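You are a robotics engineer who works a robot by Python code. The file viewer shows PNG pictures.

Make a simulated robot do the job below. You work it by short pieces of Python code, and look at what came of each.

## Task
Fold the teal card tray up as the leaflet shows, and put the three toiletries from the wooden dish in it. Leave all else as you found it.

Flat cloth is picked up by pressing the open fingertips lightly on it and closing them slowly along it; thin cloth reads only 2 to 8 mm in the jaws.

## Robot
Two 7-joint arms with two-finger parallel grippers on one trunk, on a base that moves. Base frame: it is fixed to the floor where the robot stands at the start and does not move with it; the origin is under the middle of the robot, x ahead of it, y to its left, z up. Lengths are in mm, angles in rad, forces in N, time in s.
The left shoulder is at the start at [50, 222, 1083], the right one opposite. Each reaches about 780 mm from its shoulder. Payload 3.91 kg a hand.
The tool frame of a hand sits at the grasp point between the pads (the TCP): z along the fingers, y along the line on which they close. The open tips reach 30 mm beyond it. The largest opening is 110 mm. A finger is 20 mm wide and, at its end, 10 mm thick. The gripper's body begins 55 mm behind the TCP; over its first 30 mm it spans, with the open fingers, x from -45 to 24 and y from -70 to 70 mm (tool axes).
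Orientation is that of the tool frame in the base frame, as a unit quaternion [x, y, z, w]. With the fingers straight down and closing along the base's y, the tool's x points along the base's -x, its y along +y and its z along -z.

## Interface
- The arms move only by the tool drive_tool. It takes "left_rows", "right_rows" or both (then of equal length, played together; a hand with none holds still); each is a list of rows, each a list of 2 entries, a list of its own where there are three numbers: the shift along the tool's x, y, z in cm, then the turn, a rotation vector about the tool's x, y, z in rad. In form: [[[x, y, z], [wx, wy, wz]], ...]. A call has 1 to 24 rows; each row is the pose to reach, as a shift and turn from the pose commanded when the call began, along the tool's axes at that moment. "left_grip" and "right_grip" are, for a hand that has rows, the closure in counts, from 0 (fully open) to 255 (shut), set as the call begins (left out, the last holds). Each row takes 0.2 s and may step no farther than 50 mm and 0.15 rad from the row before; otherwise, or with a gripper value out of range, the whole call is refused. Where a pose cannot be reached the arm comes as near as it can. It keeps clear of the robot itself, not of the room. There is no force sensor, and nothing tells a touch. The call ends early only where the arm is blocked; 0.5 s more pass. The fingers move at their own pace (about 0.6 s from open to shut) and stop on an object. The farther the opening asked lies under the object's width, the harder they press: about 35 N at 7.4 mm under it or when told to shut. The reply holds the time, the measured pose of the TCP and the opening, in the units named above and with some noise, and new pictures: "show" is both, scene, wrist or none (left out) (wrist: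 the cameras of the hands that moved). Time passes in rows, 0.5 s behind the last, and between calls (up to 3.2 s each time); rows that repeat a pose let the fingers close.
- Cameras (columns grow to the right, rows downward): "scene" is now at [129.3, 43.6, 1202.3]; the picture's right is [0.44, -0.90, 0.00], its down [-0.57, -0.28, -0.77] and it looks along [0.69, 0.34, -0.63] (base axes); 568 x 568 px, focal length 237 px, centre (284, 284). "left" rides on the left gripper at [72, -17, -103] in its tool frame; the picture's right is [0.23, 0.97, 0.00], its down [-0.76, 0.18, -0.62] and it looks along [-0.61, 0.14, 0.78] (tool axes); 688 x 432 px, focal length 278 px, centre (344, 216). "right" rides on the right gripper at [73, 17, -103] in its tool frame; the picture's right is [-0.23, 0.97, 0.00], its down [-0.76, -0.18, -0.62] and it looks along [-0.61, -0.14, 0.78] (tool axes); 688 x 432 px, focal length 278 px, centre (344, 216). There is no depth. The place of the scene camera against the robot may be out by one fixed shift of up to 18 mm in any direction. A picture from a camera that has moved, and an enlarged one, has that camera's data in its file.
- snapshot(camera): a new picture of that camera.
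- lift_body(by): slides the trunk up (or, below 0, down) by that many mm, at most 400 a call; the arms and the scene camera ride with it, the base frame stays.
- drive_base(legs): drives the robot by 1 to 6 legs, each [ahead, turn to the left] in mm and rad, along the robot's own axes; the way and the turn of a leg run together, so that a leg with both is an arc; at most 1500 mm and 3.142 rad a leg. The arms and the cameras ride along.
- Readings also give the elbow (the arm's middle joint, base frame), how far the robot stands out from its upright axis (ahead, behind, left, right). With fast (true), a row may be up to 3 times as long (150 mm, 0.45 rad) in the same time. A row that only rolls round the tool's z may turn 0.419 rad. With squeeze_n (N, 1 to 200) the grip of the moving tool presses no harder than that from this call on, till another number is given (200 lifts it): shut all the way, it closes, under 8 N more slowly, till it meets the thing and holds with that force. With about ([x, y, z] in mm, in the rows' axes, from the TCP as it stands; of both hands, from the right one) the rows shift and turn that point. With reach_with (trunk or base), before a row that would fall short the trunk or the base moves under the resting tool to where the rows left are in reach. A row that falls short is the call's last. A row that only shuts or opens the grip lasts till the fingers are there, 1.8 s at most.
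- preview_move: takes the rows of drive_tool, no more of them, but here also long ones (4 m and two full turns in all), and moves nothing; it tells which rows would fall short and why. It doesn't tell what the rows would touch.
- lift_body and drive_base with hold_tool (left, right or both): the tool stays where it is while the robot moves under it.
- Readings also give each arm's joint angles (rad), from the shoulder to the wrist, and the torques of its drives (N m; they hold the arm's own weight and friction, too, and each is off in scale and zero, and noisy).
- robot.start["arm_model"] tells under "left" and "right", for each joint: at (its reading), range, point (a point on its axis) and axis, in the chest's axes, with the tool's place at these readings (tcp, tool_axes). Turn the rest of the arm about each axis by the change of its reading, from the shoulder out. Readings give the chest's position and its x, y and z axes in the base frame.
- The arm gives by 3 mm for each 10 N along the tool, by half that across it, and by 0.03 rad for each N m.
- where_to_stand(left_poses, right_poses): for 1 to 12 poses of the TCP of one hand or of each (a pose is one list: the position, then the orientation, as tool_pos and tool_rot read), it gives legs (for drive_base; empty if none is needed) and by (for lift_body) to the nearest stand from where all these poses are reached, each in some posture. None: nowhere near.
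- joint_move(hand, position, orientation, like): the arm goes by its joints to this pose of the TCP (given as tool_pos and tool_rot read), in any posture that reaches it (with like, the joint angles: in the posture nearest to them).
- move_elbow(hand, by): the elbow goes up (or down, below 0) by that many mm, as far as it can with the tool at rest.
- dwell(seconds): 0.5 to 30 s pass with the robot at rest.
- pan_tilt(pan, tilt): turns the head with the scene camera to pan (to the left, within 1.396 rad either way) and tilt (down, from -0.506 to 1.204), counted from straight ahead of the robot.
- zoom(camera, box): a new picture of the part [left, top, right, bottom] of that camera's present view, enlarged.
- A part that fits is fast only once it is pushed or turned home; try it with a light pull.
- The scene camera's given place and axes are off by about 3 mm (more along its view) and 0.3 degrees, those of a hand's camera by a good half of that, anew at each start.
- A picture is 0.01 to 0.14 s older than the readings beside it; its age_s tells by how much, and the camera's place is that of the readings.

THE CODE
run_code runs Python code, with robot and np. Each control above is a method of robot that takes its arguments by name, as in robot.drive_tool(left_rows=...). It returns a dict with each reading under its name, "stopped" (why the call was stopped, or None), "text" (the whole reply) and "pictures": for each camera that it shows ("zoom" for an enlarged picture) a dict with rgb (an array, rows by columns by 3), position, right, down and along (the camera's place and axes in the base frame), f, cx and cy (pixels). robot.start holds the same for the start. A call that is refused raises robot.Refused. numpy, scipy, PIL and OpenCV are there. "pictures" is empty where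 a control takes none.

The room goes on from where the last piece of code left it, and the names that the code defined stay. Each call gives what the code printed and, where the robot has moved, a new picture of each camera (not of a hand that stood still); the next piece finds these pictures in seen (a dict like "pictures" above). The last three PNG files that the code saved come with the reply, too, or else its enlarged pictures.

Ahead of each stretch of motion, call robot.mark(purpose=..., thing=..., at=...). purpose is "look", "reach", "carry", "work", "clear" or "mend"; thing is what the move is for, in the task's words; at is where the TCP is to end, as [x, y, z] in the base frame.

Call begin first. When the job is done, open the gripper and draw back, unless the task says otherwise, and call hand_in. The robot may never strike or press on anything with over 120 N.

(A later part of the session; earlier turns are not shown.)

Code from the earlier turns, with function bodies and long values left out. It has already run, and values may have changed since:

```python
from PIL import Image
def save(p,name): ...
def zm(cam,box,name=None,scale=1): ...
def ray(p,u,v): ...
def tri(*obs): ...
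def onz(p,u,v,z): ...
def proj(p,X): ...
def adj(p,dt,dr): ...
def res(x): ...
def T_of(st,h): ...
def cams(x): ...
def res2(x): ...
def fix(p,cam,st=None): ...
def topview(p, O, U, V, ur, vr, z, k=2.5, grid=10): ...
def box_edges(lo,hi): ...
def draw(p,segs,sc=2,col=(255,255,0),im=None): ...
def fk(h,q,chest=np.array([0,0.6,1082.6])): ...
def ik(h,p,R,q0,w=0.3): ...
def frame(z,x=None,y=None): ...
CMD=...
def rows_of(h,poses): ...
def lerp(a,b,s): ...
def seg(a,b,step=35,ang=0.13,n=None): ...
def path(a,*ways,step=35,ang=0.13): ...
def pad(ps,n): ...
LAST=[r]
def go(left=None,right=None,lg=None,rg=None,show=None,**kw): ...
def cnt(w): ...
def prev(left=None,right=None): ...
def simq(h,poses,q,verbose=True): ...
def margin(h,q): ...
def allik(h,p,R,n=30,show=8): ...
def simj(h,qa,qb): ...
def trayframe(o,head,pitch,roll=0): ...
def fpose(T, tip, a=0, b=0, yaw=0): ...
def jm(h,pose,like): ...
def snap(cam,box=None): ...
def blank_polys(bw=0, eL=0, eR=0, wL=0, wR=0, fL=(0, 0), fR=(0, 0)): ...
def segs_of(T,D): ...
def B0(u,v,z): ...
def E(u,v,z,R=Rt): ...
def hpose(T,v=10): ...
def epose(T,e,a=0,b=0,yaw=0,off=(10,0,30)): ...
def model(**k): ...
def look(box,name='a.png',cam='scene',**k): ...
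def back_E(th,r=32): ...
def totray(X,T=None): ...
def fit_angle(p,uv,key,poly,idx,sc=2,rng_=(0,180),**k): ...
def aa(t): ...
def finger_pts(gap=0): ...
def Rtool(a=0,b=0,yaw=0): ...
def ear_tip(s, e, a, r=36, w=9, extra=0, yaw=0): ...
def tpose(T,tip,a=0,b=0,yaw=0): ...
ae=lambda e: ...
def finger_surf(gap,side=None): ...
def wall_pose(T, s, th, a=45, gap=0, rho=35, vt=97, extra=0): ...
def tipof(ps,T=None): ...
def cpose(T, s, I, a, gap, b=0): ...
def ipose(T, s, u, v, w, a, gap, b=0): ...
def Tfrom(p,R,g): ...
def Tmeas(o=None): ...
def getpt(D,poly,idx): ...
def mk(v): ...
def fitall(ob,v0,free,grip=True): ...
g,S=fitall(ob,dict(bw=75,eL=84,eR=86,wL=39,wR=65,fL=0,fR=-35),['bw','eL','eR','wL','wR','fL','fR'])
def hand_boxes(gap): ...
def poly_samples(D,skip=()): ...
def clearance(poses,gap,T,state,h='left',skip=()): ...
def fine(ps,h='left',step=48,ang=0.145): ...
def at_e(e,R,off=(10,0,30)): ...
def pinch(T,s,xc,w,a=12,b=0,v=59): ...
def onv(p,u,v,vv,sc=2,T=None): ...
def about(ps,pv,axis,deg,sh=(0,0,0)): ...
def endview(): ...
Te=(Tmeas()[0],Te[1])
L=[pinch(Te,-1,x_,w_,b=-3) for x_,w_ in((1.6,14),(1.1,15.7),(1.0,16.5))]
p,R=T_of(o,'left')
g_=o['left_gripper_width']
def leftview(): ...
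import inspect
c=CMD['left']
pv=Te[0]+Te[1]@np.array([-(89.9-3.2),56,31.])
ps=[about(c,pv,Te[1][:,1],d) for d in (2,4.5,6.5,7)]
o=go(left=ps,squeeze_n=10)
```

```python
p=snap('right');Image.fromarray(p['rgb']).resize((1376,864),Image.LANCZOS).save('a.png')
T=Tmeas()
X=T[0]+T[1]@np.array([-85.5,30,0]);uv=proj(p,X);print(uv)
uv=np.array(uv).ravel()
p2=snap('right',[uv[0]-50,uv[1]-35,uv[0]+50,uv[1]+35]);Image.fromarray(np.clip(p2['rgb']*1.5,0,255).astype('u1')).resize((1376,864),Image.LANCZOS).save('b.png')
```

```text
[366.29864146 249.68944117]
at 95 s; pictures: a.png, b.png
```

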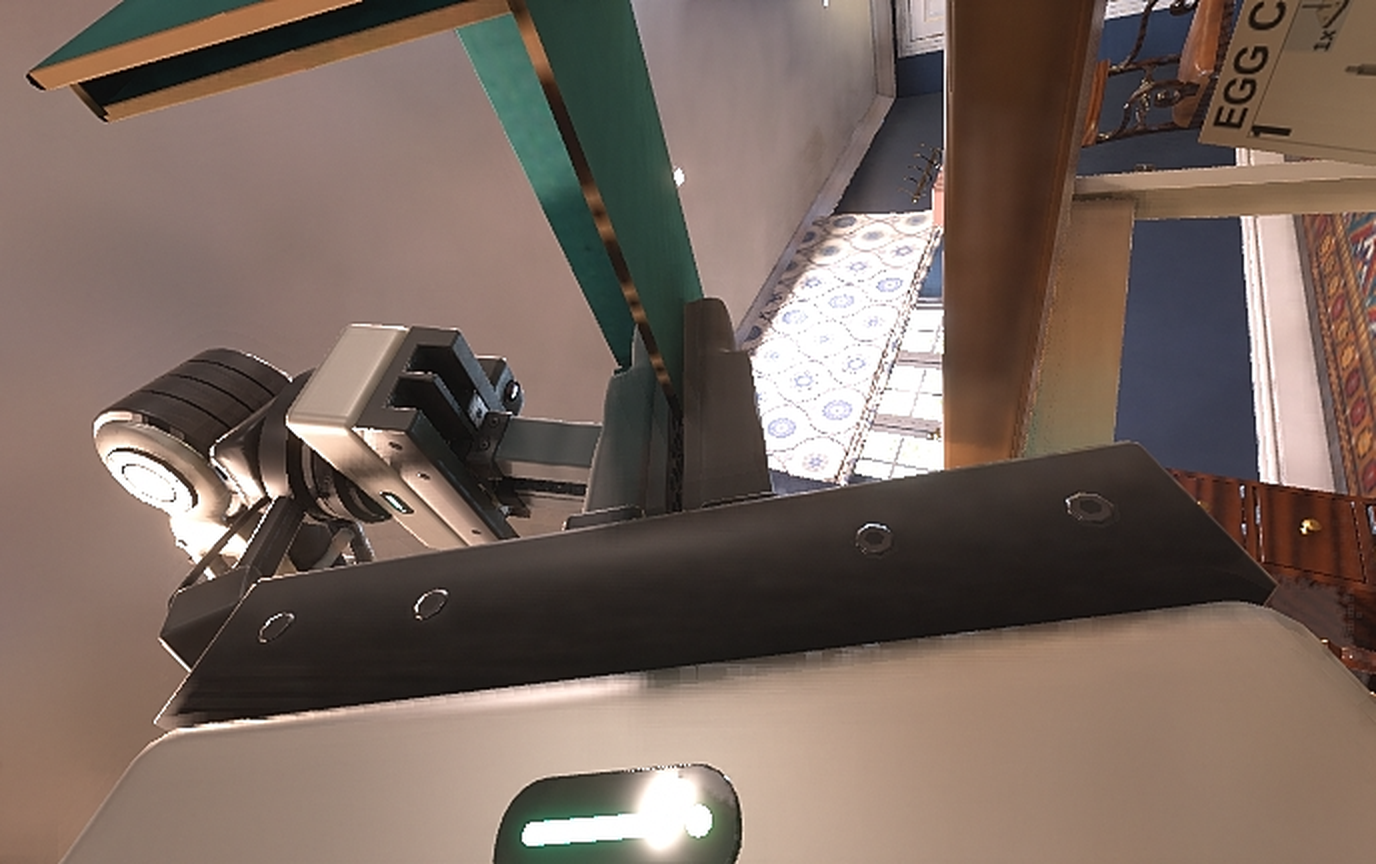

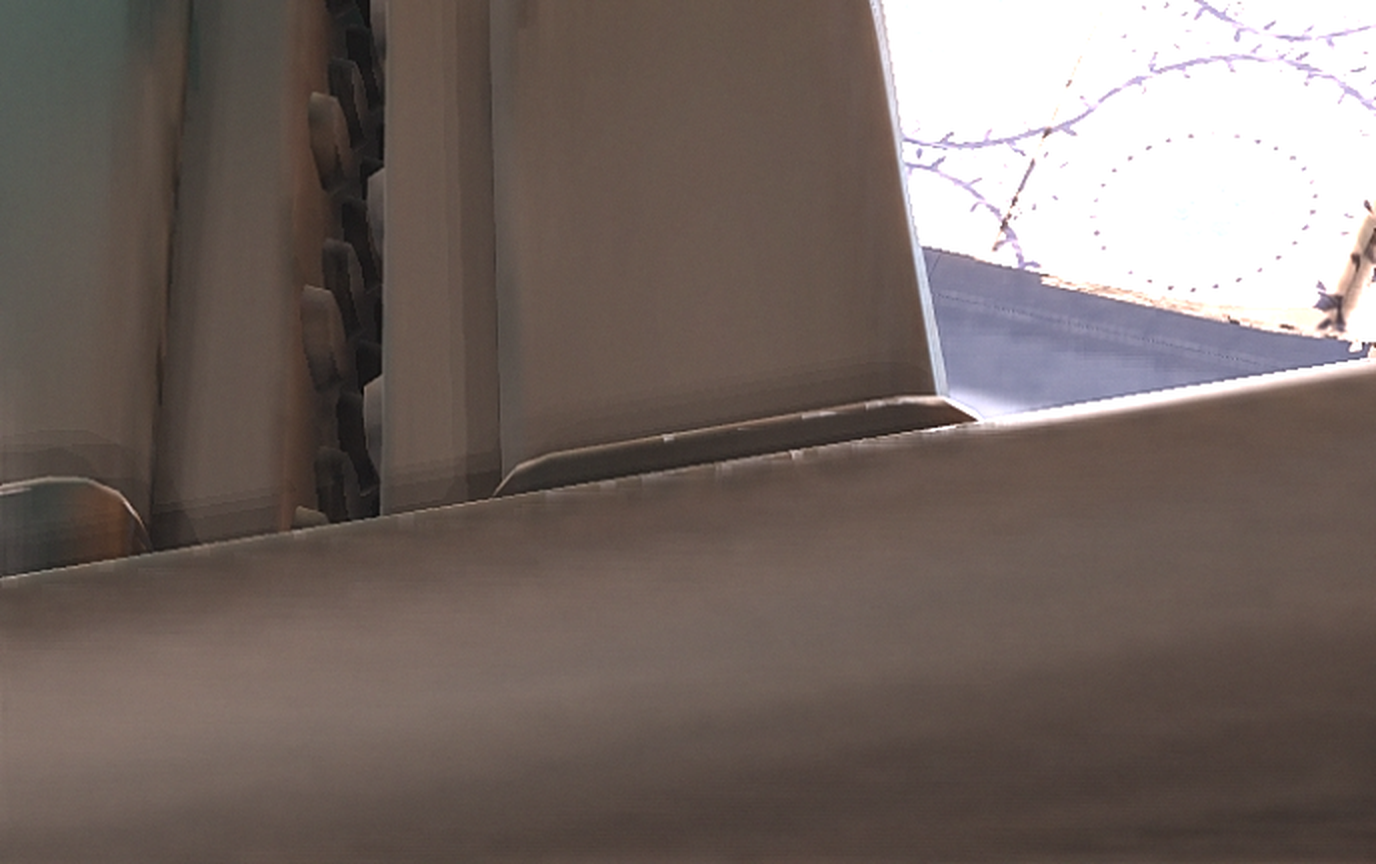

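```python
c=CMD['left']
tgt=pinch(Te,-1,2.8,16.5,b=0)
print(tgt[0],c[0],totray(tgt[0]) if 'totray' in globals() else '')
ps=[c,c]+[lerp(c,tgt,f) for f in (0.5,1)]
robot.mark(purpose='work',thing='left side wall of the card tray, let go to check the lock',at=tgt[0].round(1).tolist())
o=go(left=ps,lg=cnt(22),squeeze_n=200)
leftview()
```

```text
[418.72213383 223.85079521 963.41722467] [418.7313986  222.04955344 963.06946391] [-86.81400924  55.383115    46.1726831 ]
left t 96.7 pos [418.4 223.  963.5] err [-0.3 -0.9  0.1] rot err [-0.002 -0.003 -0.001] w 21.6 q [2.152, 0.909, -2.03, 2.129, 1.543, -1.405, 1.133]
at 97 s; pictures: scene, left, a.png, b.png
```

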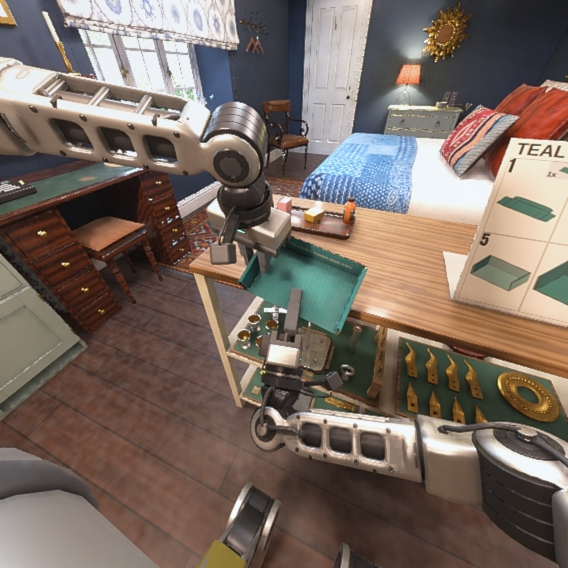

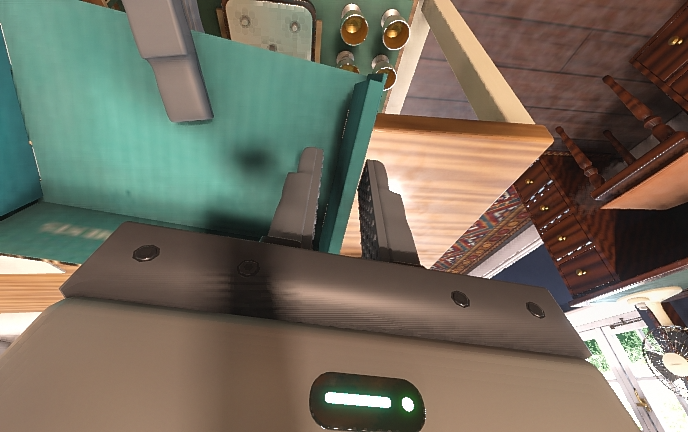

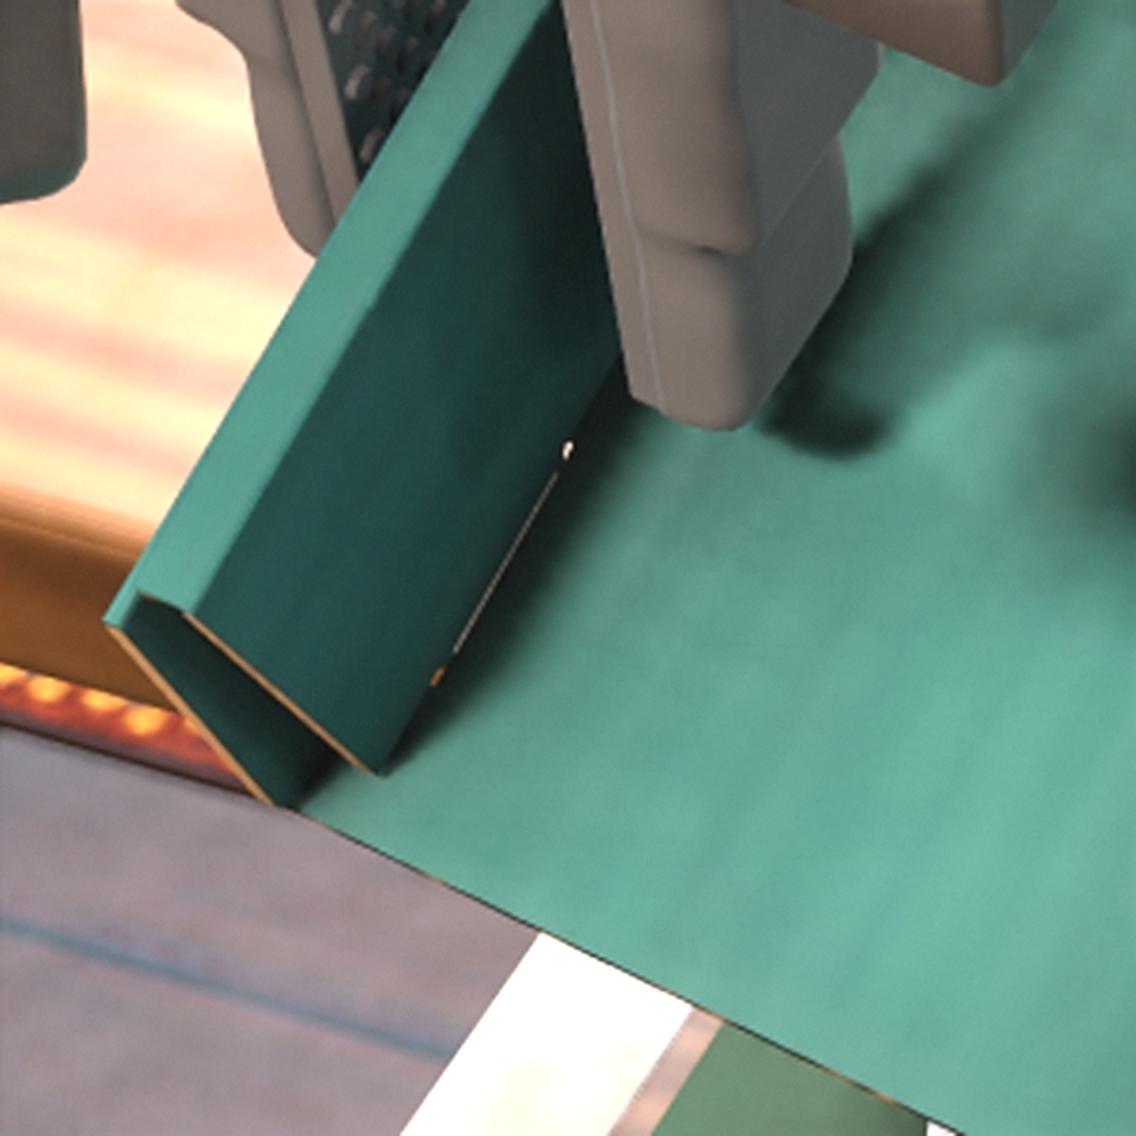

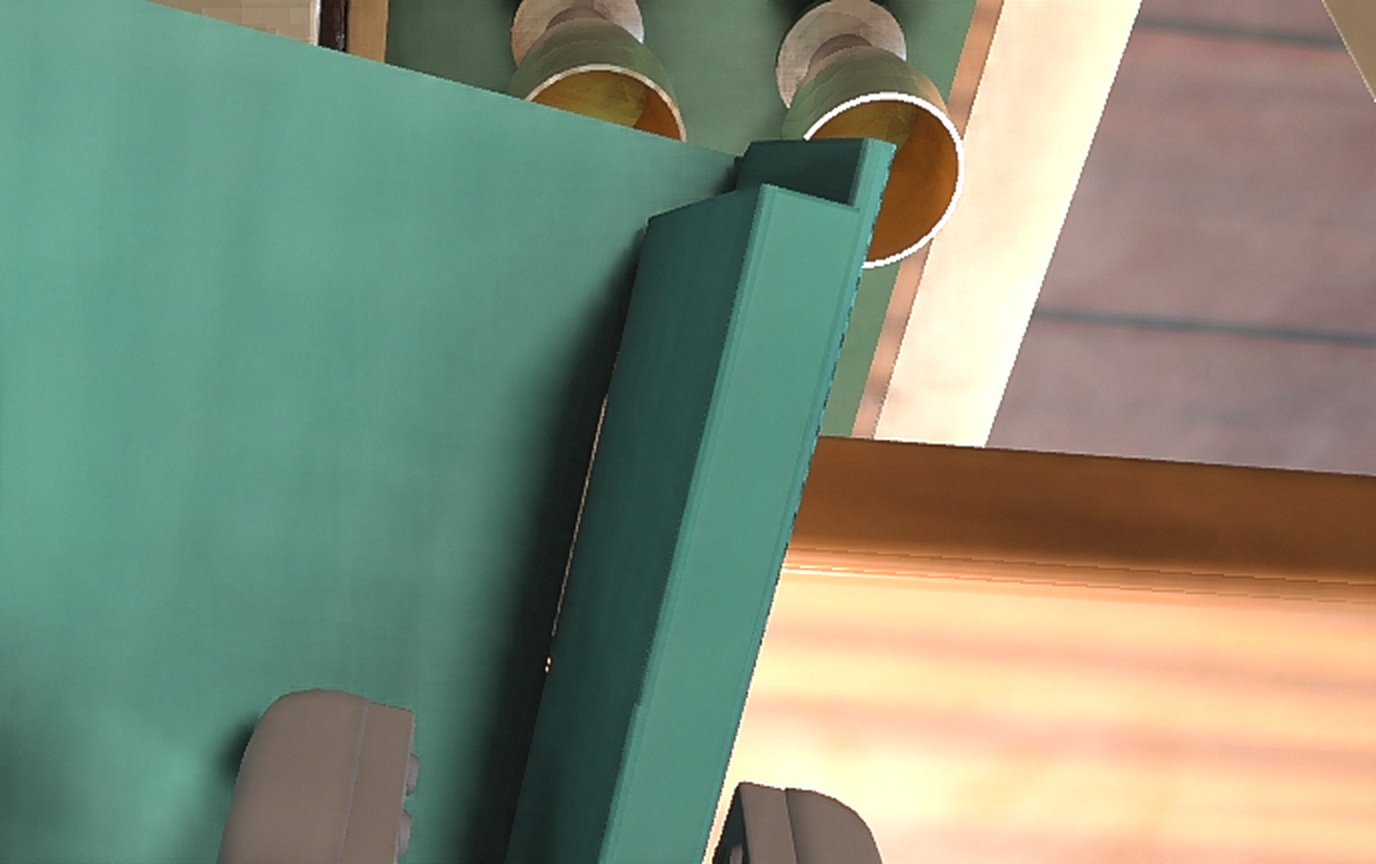

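```python
print(LAST[0]['text'])
pD=snap('scene',[270,175,370,255]);Image.fromarray(pD['rgb']).resize((1136,1136*pD['rgb'].shape[0]//pD['rgb'].shape[1]),Image.LANCZOS).save('a.png');print(pD['rgb'].shape,pD['f'],pD['cx'],pD['cy'],pD['position'])
print(S)
pT=look([230,220,380,345],'b.png',**mk(S))
Image.fromarray(np.clip(pT['rgb']*1.3,0,255).astype('u1')).resize((1136,1136*pT['rgb'].shape[0]//pT['rgb'].shape[1]),Image.LANCZOS).save('c.png')
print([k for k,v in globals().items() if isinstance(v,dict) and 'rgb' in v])
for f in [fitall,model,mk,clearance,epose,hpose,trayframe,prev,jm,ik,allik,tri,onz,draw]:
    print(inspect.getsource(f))
```

```text
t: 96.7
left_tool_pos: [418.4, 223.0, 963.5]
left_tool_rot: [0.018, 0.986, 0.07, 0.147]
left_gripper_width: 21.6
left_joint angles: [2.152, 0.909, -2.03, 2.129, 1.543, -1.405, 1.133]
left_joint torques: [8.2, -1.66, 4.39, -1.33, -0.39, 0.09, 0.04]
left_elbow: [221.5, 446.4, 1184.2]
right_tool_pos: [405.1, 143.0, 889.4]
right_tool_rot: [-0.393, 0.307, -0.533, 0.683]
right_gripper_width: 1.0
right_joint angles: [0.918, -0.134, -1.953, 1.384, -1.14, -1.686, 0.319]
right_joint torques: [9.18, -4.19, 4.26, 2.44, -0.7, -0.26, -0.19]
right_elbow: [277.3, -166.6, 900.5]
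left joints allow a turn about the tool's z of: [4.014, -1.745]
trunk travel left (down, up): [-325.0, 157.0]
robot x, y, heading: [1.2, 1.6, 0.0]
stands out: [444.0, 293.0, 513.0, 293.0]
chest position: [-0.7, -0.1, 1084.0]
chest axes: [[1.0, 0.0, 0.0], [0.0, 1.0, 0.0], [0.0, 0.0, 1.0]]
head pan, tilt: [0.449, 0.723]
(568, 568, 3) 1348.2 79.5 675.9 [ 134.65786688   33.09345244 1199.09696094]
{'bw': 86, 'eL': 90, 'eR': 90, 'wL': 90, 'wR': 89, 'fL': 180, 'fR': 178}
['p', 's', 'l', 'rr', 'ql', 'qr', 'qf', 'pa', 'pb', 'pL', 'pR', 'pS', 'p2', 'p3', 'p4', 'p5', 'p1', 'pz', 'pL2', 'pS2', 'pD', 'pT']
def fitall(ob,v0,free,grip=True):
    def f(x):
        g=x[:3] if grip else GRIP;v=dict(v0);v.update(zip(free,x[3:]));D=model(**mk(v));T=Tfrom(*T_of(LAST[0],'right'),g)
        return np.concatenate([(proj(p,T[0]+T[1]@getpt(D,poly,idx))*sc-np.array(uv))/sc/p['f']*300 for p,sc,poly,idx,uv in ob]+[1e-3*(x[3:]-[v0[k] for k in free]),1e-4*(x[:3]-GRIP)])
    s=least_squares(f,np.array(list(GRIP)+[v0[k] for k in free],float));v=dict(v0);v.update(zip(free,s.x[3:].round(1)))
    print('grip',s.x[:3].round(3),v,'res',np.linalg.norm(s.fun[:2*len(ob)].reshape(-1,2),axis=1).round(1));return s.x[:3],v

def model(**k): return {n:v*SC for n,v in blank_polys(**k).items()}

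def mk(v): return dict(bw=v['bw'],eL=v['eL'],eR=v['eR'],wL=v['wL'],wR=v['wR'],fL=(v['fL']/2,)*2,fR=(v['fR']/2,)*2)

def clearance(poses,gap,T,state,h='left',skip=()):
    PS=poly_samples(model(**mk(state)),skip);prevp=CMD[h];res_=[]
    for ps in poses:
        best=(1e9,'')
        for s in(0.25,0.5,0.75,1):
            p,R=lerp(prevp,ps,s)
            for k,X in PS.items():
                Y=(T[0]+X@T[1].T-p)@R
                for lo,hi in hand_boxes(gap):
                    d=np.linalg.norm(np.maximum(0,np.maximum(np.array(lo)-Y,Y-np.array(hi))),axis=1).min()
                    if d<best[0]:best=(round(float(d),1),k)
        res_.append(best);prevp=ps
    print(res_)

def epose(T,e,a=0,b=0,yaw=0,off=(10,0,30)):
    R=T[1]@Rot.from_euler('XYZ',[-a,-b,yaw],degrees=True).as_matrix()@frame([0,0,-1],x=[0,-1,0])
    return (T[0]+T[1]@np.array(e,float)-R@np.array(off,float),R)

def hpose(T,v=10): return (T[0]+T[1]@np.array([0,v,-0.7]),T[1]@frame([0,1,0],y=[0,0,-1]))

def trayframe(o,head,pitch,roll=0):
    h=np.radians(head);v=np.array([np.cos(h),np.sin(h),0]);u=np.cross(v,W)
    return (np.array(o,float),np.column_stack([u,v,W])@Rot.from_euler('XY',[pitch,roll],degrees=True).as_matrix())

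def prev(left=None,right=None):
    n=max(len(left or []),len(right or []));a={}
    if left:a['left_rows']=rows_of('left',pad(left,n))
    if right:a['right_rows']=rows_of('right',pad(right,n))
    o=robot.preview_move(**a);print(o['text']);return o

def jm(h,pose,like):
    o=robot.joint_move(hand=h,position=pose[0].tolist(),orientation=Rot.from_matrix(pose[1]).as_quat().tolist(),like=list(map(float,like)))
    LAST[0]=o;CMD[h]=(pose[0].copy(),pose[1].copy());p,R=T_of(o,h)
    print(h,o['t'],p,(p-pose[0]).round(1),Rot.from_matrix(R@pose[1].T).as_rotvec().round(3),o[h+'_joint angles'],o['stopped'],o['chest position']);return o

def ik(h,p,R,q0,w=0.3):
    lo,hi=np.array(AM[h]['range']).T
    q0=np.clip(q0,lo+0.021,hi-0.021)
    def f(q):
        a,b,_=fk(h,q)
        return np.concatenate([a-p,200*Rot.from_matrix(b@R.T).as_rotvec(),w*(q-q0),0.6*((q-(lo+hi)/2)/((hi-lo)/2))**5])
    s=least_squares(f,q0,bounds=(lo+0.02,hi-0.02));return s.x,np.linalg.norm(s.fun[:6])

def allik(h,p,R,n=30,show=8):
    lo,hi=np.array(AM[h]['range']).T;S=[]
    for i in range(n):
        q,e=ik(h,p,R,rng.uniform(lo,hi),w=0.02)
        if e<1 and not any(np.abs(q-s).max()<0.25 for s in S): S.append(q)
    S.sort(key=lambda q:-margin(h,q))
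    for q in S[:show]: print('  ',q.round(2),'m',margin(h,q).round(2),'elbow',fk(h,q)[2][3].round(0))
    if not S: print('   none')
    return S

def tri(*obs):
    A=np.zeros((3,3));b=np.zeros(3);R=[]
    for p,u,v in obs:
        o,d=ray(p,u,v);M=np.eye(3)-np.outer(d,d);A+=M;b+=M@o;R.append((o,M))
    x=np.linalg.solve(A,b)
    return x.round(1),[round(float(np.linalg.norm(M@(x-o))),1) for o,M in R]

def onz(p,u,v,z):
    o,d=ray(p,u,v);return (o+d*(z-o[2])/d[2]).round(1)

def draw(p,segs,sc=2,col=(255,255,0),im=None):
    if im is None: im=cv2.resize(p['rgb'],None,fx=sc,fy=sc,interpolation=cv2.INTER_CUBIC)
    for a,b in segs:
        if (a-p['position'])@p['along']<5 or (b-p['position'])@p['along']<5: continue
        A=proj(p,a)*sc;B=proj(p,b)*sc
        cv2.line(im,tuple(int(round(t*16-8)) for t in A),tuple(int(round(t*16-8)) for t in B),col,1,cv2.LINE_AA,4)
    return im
at 97 s; pictures: a.png, b.png, c.png
```

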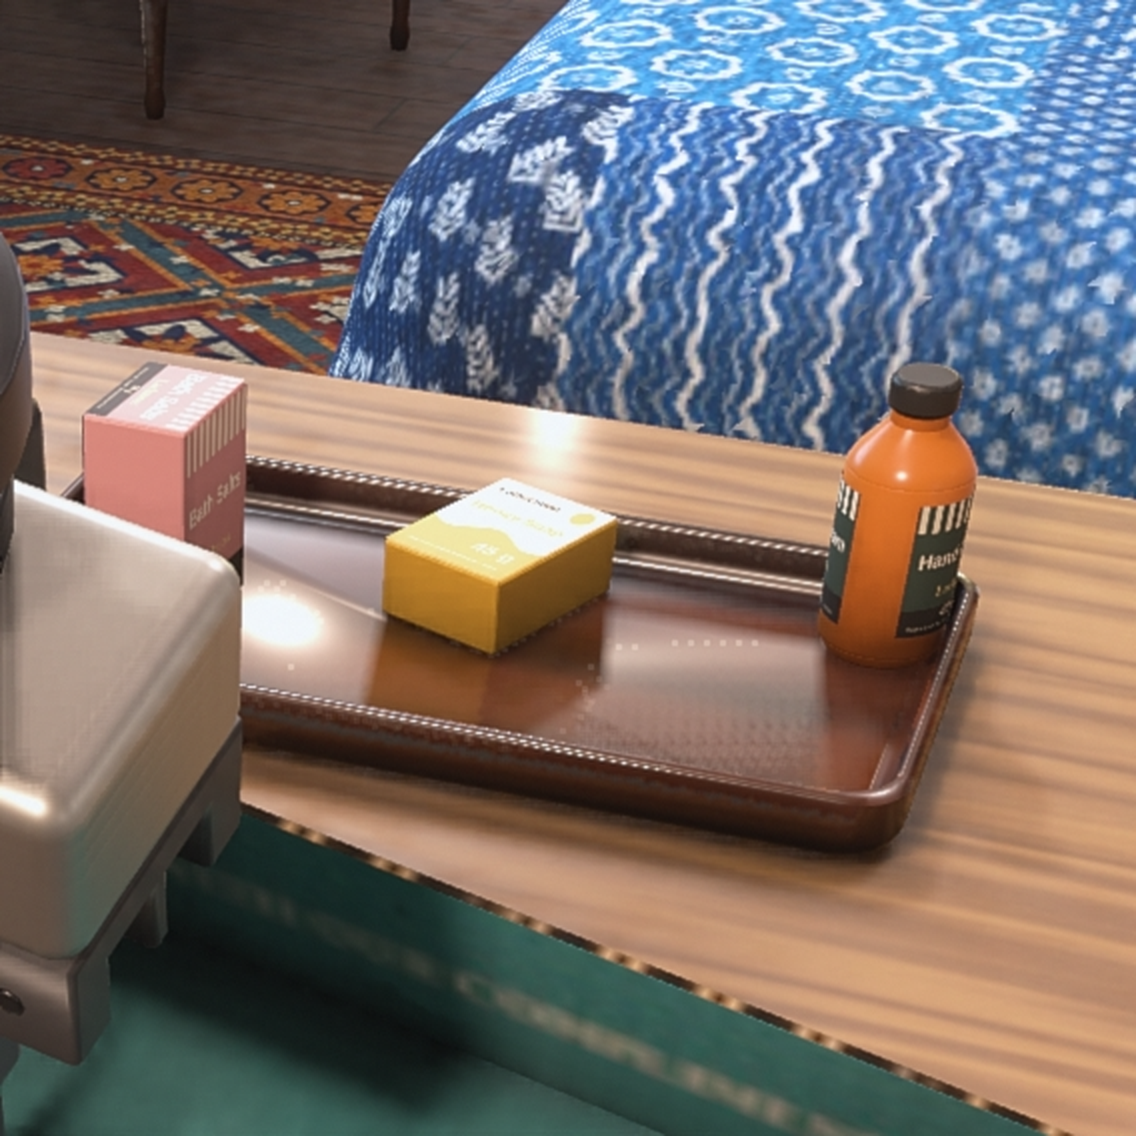

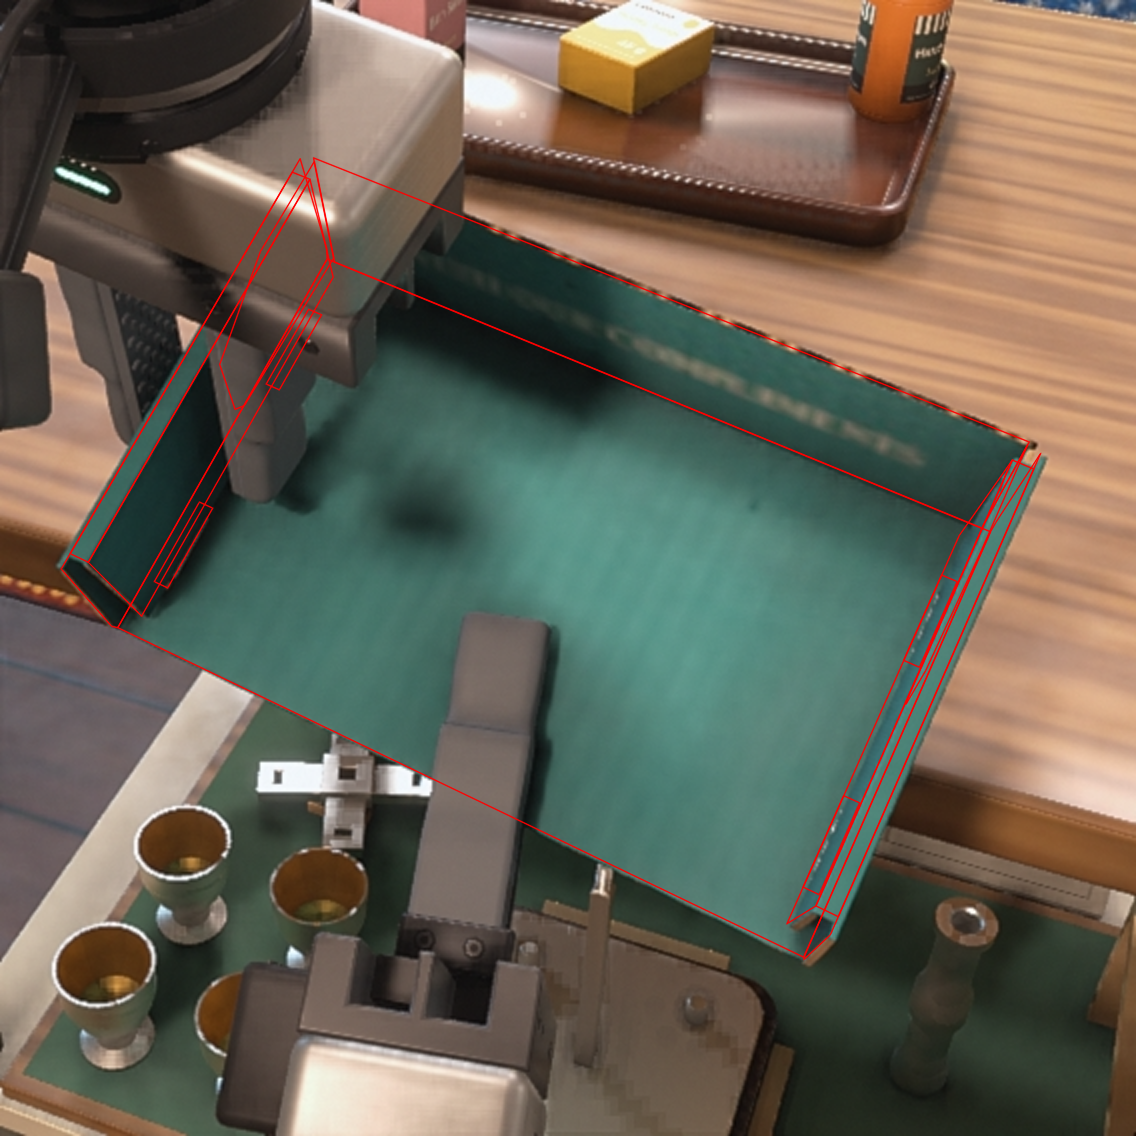

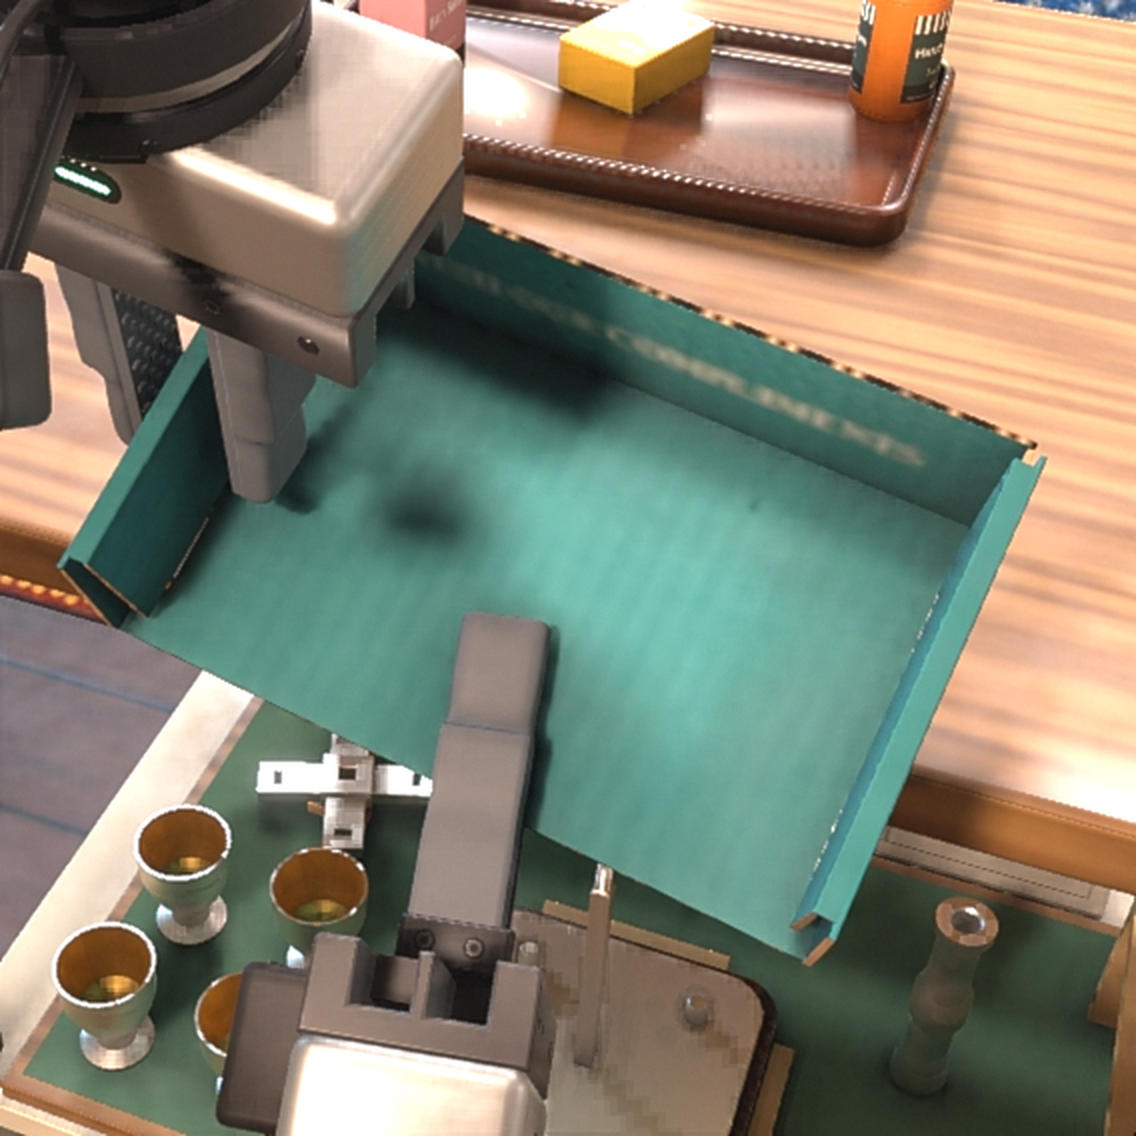

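```python
Te=Tmeas();print(Te)
TF=trayframe([528,238,852.4],10,0)
for a in (12,0):
    ps=pinch(TF,-1,1.5,16.5,a=a)
    q,e=ik('left',*ps,np.array(LAST[0]['left_joint angles']));print(a,ps[0].round(),q.round(2),round(e,1),margin('left',q))
# toiletries
def h_of(p,top,bot,zb):
    B=onz(p,*bot,zb);o,d=ray(p,*top);t=((B[:2]-o[:2])@d[:2])/(d[:2]@d[:2]);return B,(o+t*d).round(1)
zb=856
print('soap',h_of(pD,(498/2,584/2),(495/2,654/2),zb),h_of(pD,(386/2,541/2),(384/2,611/2),zb),h_of(pD,(618/2,523/2),(608/2,592/2),zb))
for z in (878,):print([onz(pD,u/2,v/2,z) for u,v in((498,584),(386,541),(505,478),(618,523))])
print('pink',h_of(pD,(246/2,381/2),(243/2,585/2),zb))
for z in (920,):print([onz(pD,u/2,v/2,z) for u,v in((84,415),(184,433),(246,381),(150,363))])
print('bottle',onz(pD,878/2,668/2,zb),onz(pD,820/2,622/2,zb))
print('shelf',[onz(seen['scene'],u,v,0) for u,v in((240,406),)])
print(robot.start['text'][:1500])
```

```text
(array([392.35997748, 148.8531796 , 883.86038022]), array([[-0.01217944,  0.87324527, -0.48712868],
       [-0.98910034, -0.0820124 , -0.12228854],
       [-0.14673848,  0.48032974,  0.86472606]]))
12 [567. 335. 900.] [ 1.67  0.51 -1.87  0.64  1.88 -1.7   0.28] 0.0 0.31204247749931247
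0 [561. 334. 899.] [ 1.73  0.73 -1.85  1.08  1.75 -1.47  0.5 ] 0.0 0.533482275897563
soap (array([776.6, 242.4, 856. ]), array([776.3, 243.2, 876.1])) (array([787.2, 279. , 856. ]), array([787. , 279.5, 876.4])) (array([825. , 226.8, 856. ]), array([825.1, 226.3, 876.3]))
[array([772.7, 242. , 878. ]), array([783.8, 278.3, 878. ]), array([835.8, 263.3, 878. ]), array([821.6, 225.3, 878. ])]
pink (array([784.8, 320.8, 856. ]), array([784.7, 321.1, 914.2]))
[array([733.6, 343.6, 920. ]), array([734.5, 315.7, 920. ]), array([771.5, 315.2, 920. ]), array([771.5, 343.2, 920. ])]
bottle [813.4 147.2 856. ] [832.8 168.3 856. ]
shelf [array([460.1, 438.1,   0. ])]
t: 0.0
left_tool_pos: [427.6, 377.8, 1007.9]
left_tool_rot: [0.0, 1.0, 0.0, 0.0]
left_gripper_width: 110.1
left_joint angles: [-0.56, 2.138, 0.578, 1.66, 2.039, -1.475, 0.379]
left_joint torques: [7.9, 7.04, 4.53, -2.41, 0.02, 0.02, -0.02]
left_elbow: [154.1, 465.3, 1217.4]
right_tool_pos: [442.3, -10.9, 1001.2]
right_tool_rot: [0.0, 1.0, 0.0, 0.0]
right_gripper_width: 109.7
right_joint angles: [1.649, 0.225, -1.314, 1.485, -1.515, 1.85, -1.864]
right_joint torques: [13.55, 0.36, 5.55, 0.04, 0.08, 0.0, -0.06]
right_elbow: [342.7, -270.7, 1109.1]
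trunk travel left (down, up): [-325.0, 157.0]
robot x, y, heading: [1.2, 1.6, 0.0]
stands out: [487.0, 293.0, 538.0, 334.0]
chest position: [-0.2, 0.6, 1082.6]
chest axes: [[1.0, 0.0, 0.0], [0.0, 1.0, 0.0], [0.0, 0.0, 1.0]]
head pan, tilt: [0.454, 0.688]
at 97 s; pictures: none, as the robot has not moved
```

```python
tgt=pinch(Te,-1,1.9,16.5,b=0)
print(tgt[0]-CMD['left'][0])
robot.mark(purpose='reach',thing='card tray, by its left wall',at=tgt[0].round(1).tolist())
o=go(left=[tgt]*3,lg=248,squeeze_n=10)
leftview()
```

```text
[-0.2087182   1.63464443  1.43398585]
left t 97.8 pos [418.7 225.3 964.7] err [ 0.2 -0.2 -0.2] rot err [-0.003  0.001 -0.003] w 6.6 q [2.154, 0.916, -2.028, 2.128, 1.545, -1.408, 1.122]
at 98 s; pictures: scene, left, a.png, b.png
```

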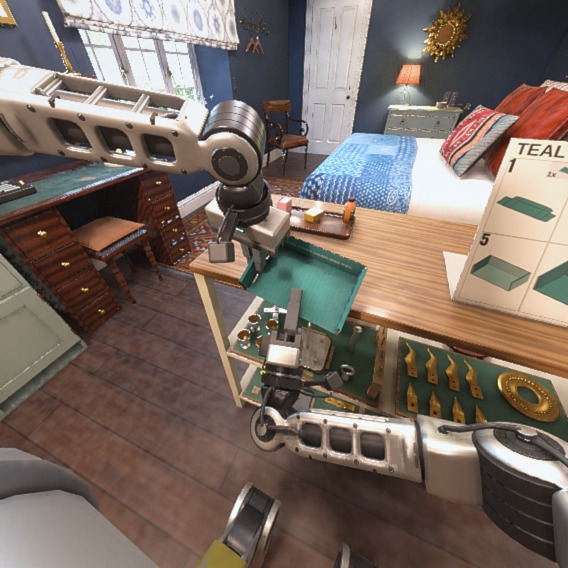

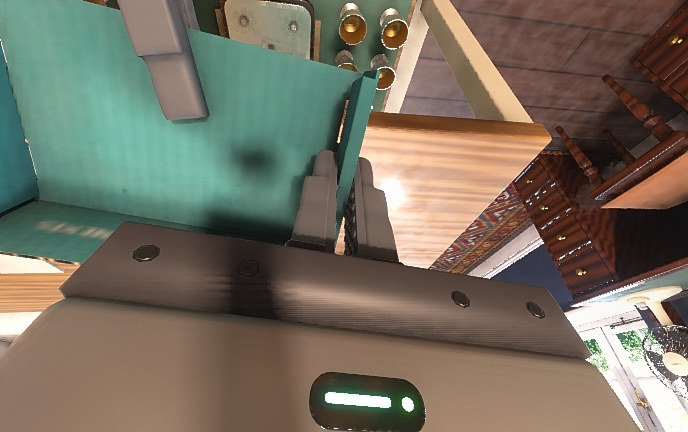

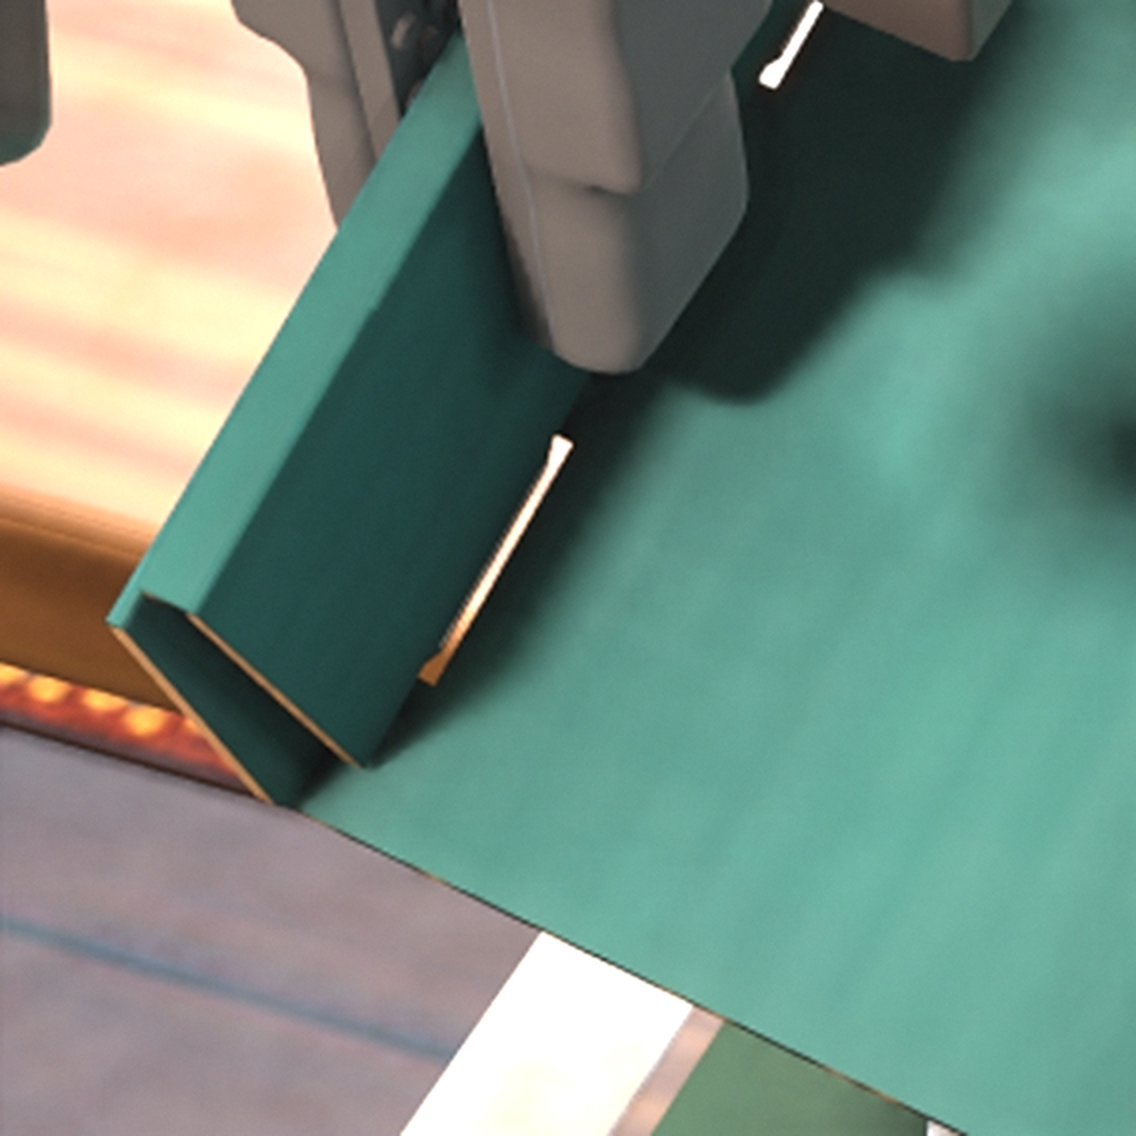

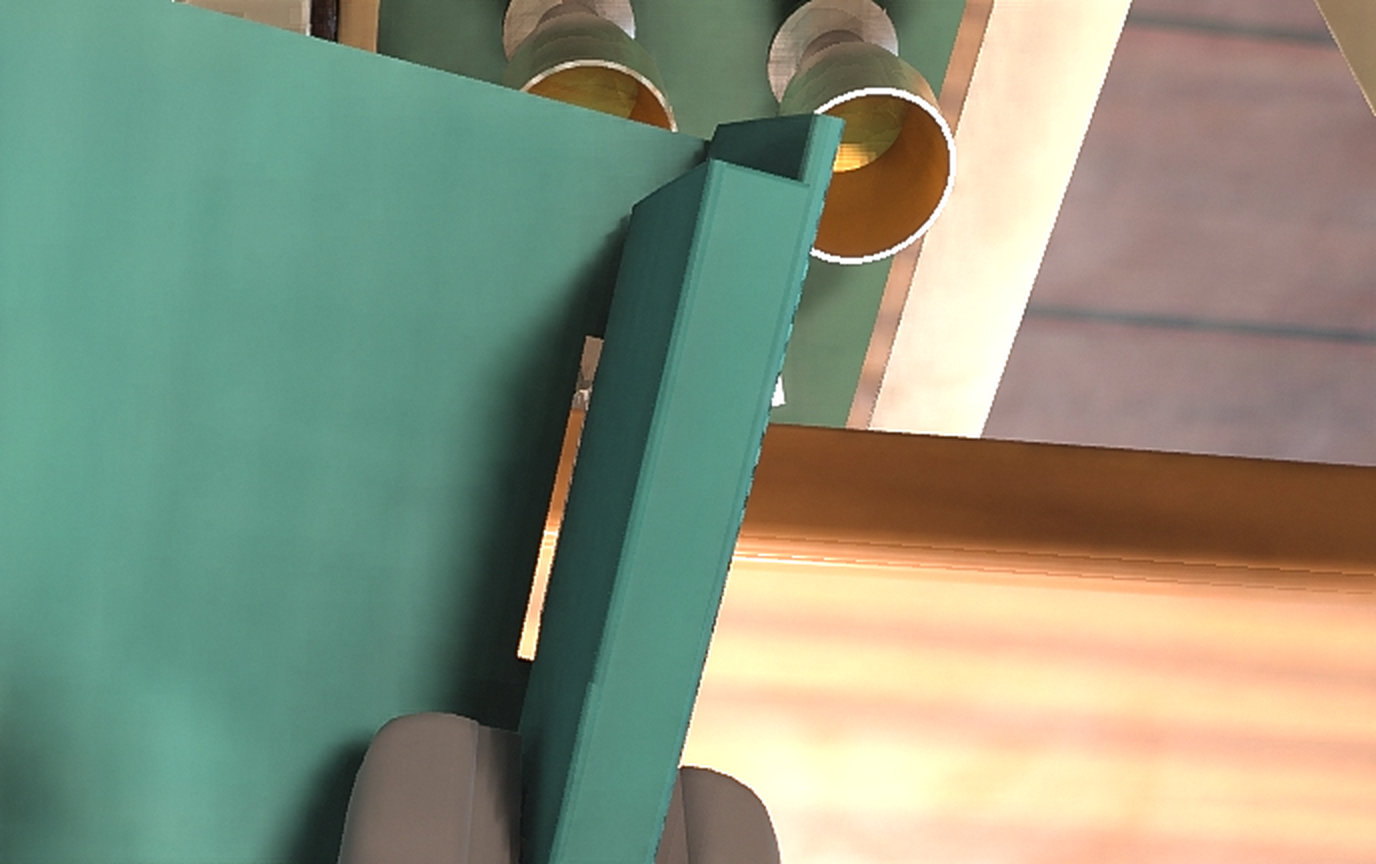

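```python
Te=Tmeas()
HL=(Te[1].T@(CMD['left'][0]-Te[0]),Te[1].T@CMD['left'][1]);print(HL[0])
c=CMD['right']
b1=(c[0]-c[1][:,2]*20,c[1]);b2=(c[0]-c[1][:,2]*58,c[1])
def Rh(head,pitch): return hpose(trayframe([0,0,0],head,pitch))[1]
q=np.array(LAST[0]['right_joint angles'])
for end in [(np.array([290,20,860.]),Rh(40,20)),(np.array([290,-40,860.]),Rh(45,15)),(np.array([300,0,860.]),Rh(30,30))]:
    qq=q.copy()
    for ps in [b2]+seg(b2,end,48,0.145):
        qq,e=ik('right',*ps,qq)
    print(qq.round(2),round(e,1),margin('right',qq),[x.round() for x in fk('right',qq)[2][3:6:2]])
    prev(right=[b1,b2]+seg(b2,end,48,0.145))
```

```text
[-87.98532615  55.40784174  47.83707232]
[ 0.42  0.62 -1.65  2.08 -1.71 -1.    0.41] 0.0 0.43250634238786434 [array([ 151., -378.,  850.]), array([153., -95., 795.])]
every row is in reach
[ 0.44  0.9  -1.63  2.21 -1.76 -0.88  0.6 ] 0.0 0.2992848836540629 [array([ 134., -443.,  901.]), array([ 160., -170.,  811.])]
every row is in reach
[ 0.39  0.55 -1.65  1.94 -1.87 -1.23  0.45] 0.0 0.5689232256438244 [array([ 150., -361.,  839.]), array([158., -82., 765.])]
every row is in reach
at 98 s; pictures: scene
```

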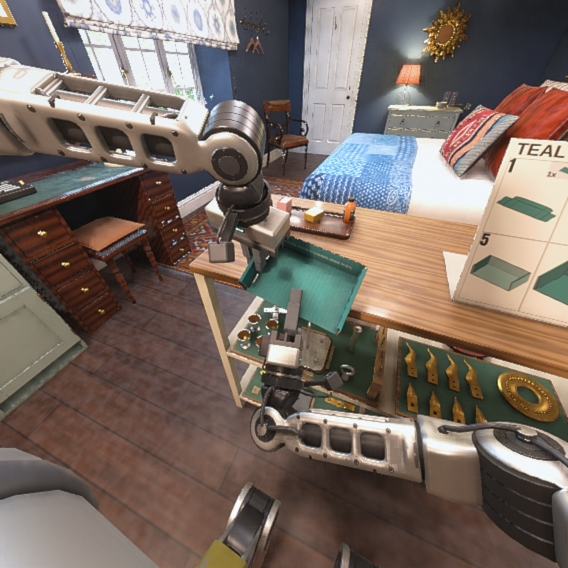

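```python
c=CMD['right'];b0=(c[0]-c[1][:,2]*4,c[1])
robot.mark(purpose='clear',thing='card tray floor, right hand lets go',at=[290,0,860])
o=go(right=[c,b0],rg=cnt(30))
def overlayT(T,box,name,cam='scene',St=None):
    p=snap(cam,box) if box is not None else snap(cam)
    Image.fromarray(draw(p,segs_of(T,model(**mk(St or S))),col=(255,0,0))).save(name);return p
pT=overlayT(Te,[230,220,380,345],'a.png')
pL=overlayT(Te,None,'b.png','left')
```

```text
right t 98.7 pos [400.4 142.4 887.7] err [0.  1.1 0.3] rot err [0.001 0.    0.001] w 30.2 q [0.911, -0.133, -1.957, 1.388, -1.145, -1.691, 0.318]
at 99 s; pictures: scene, right, a.png, b.png
```

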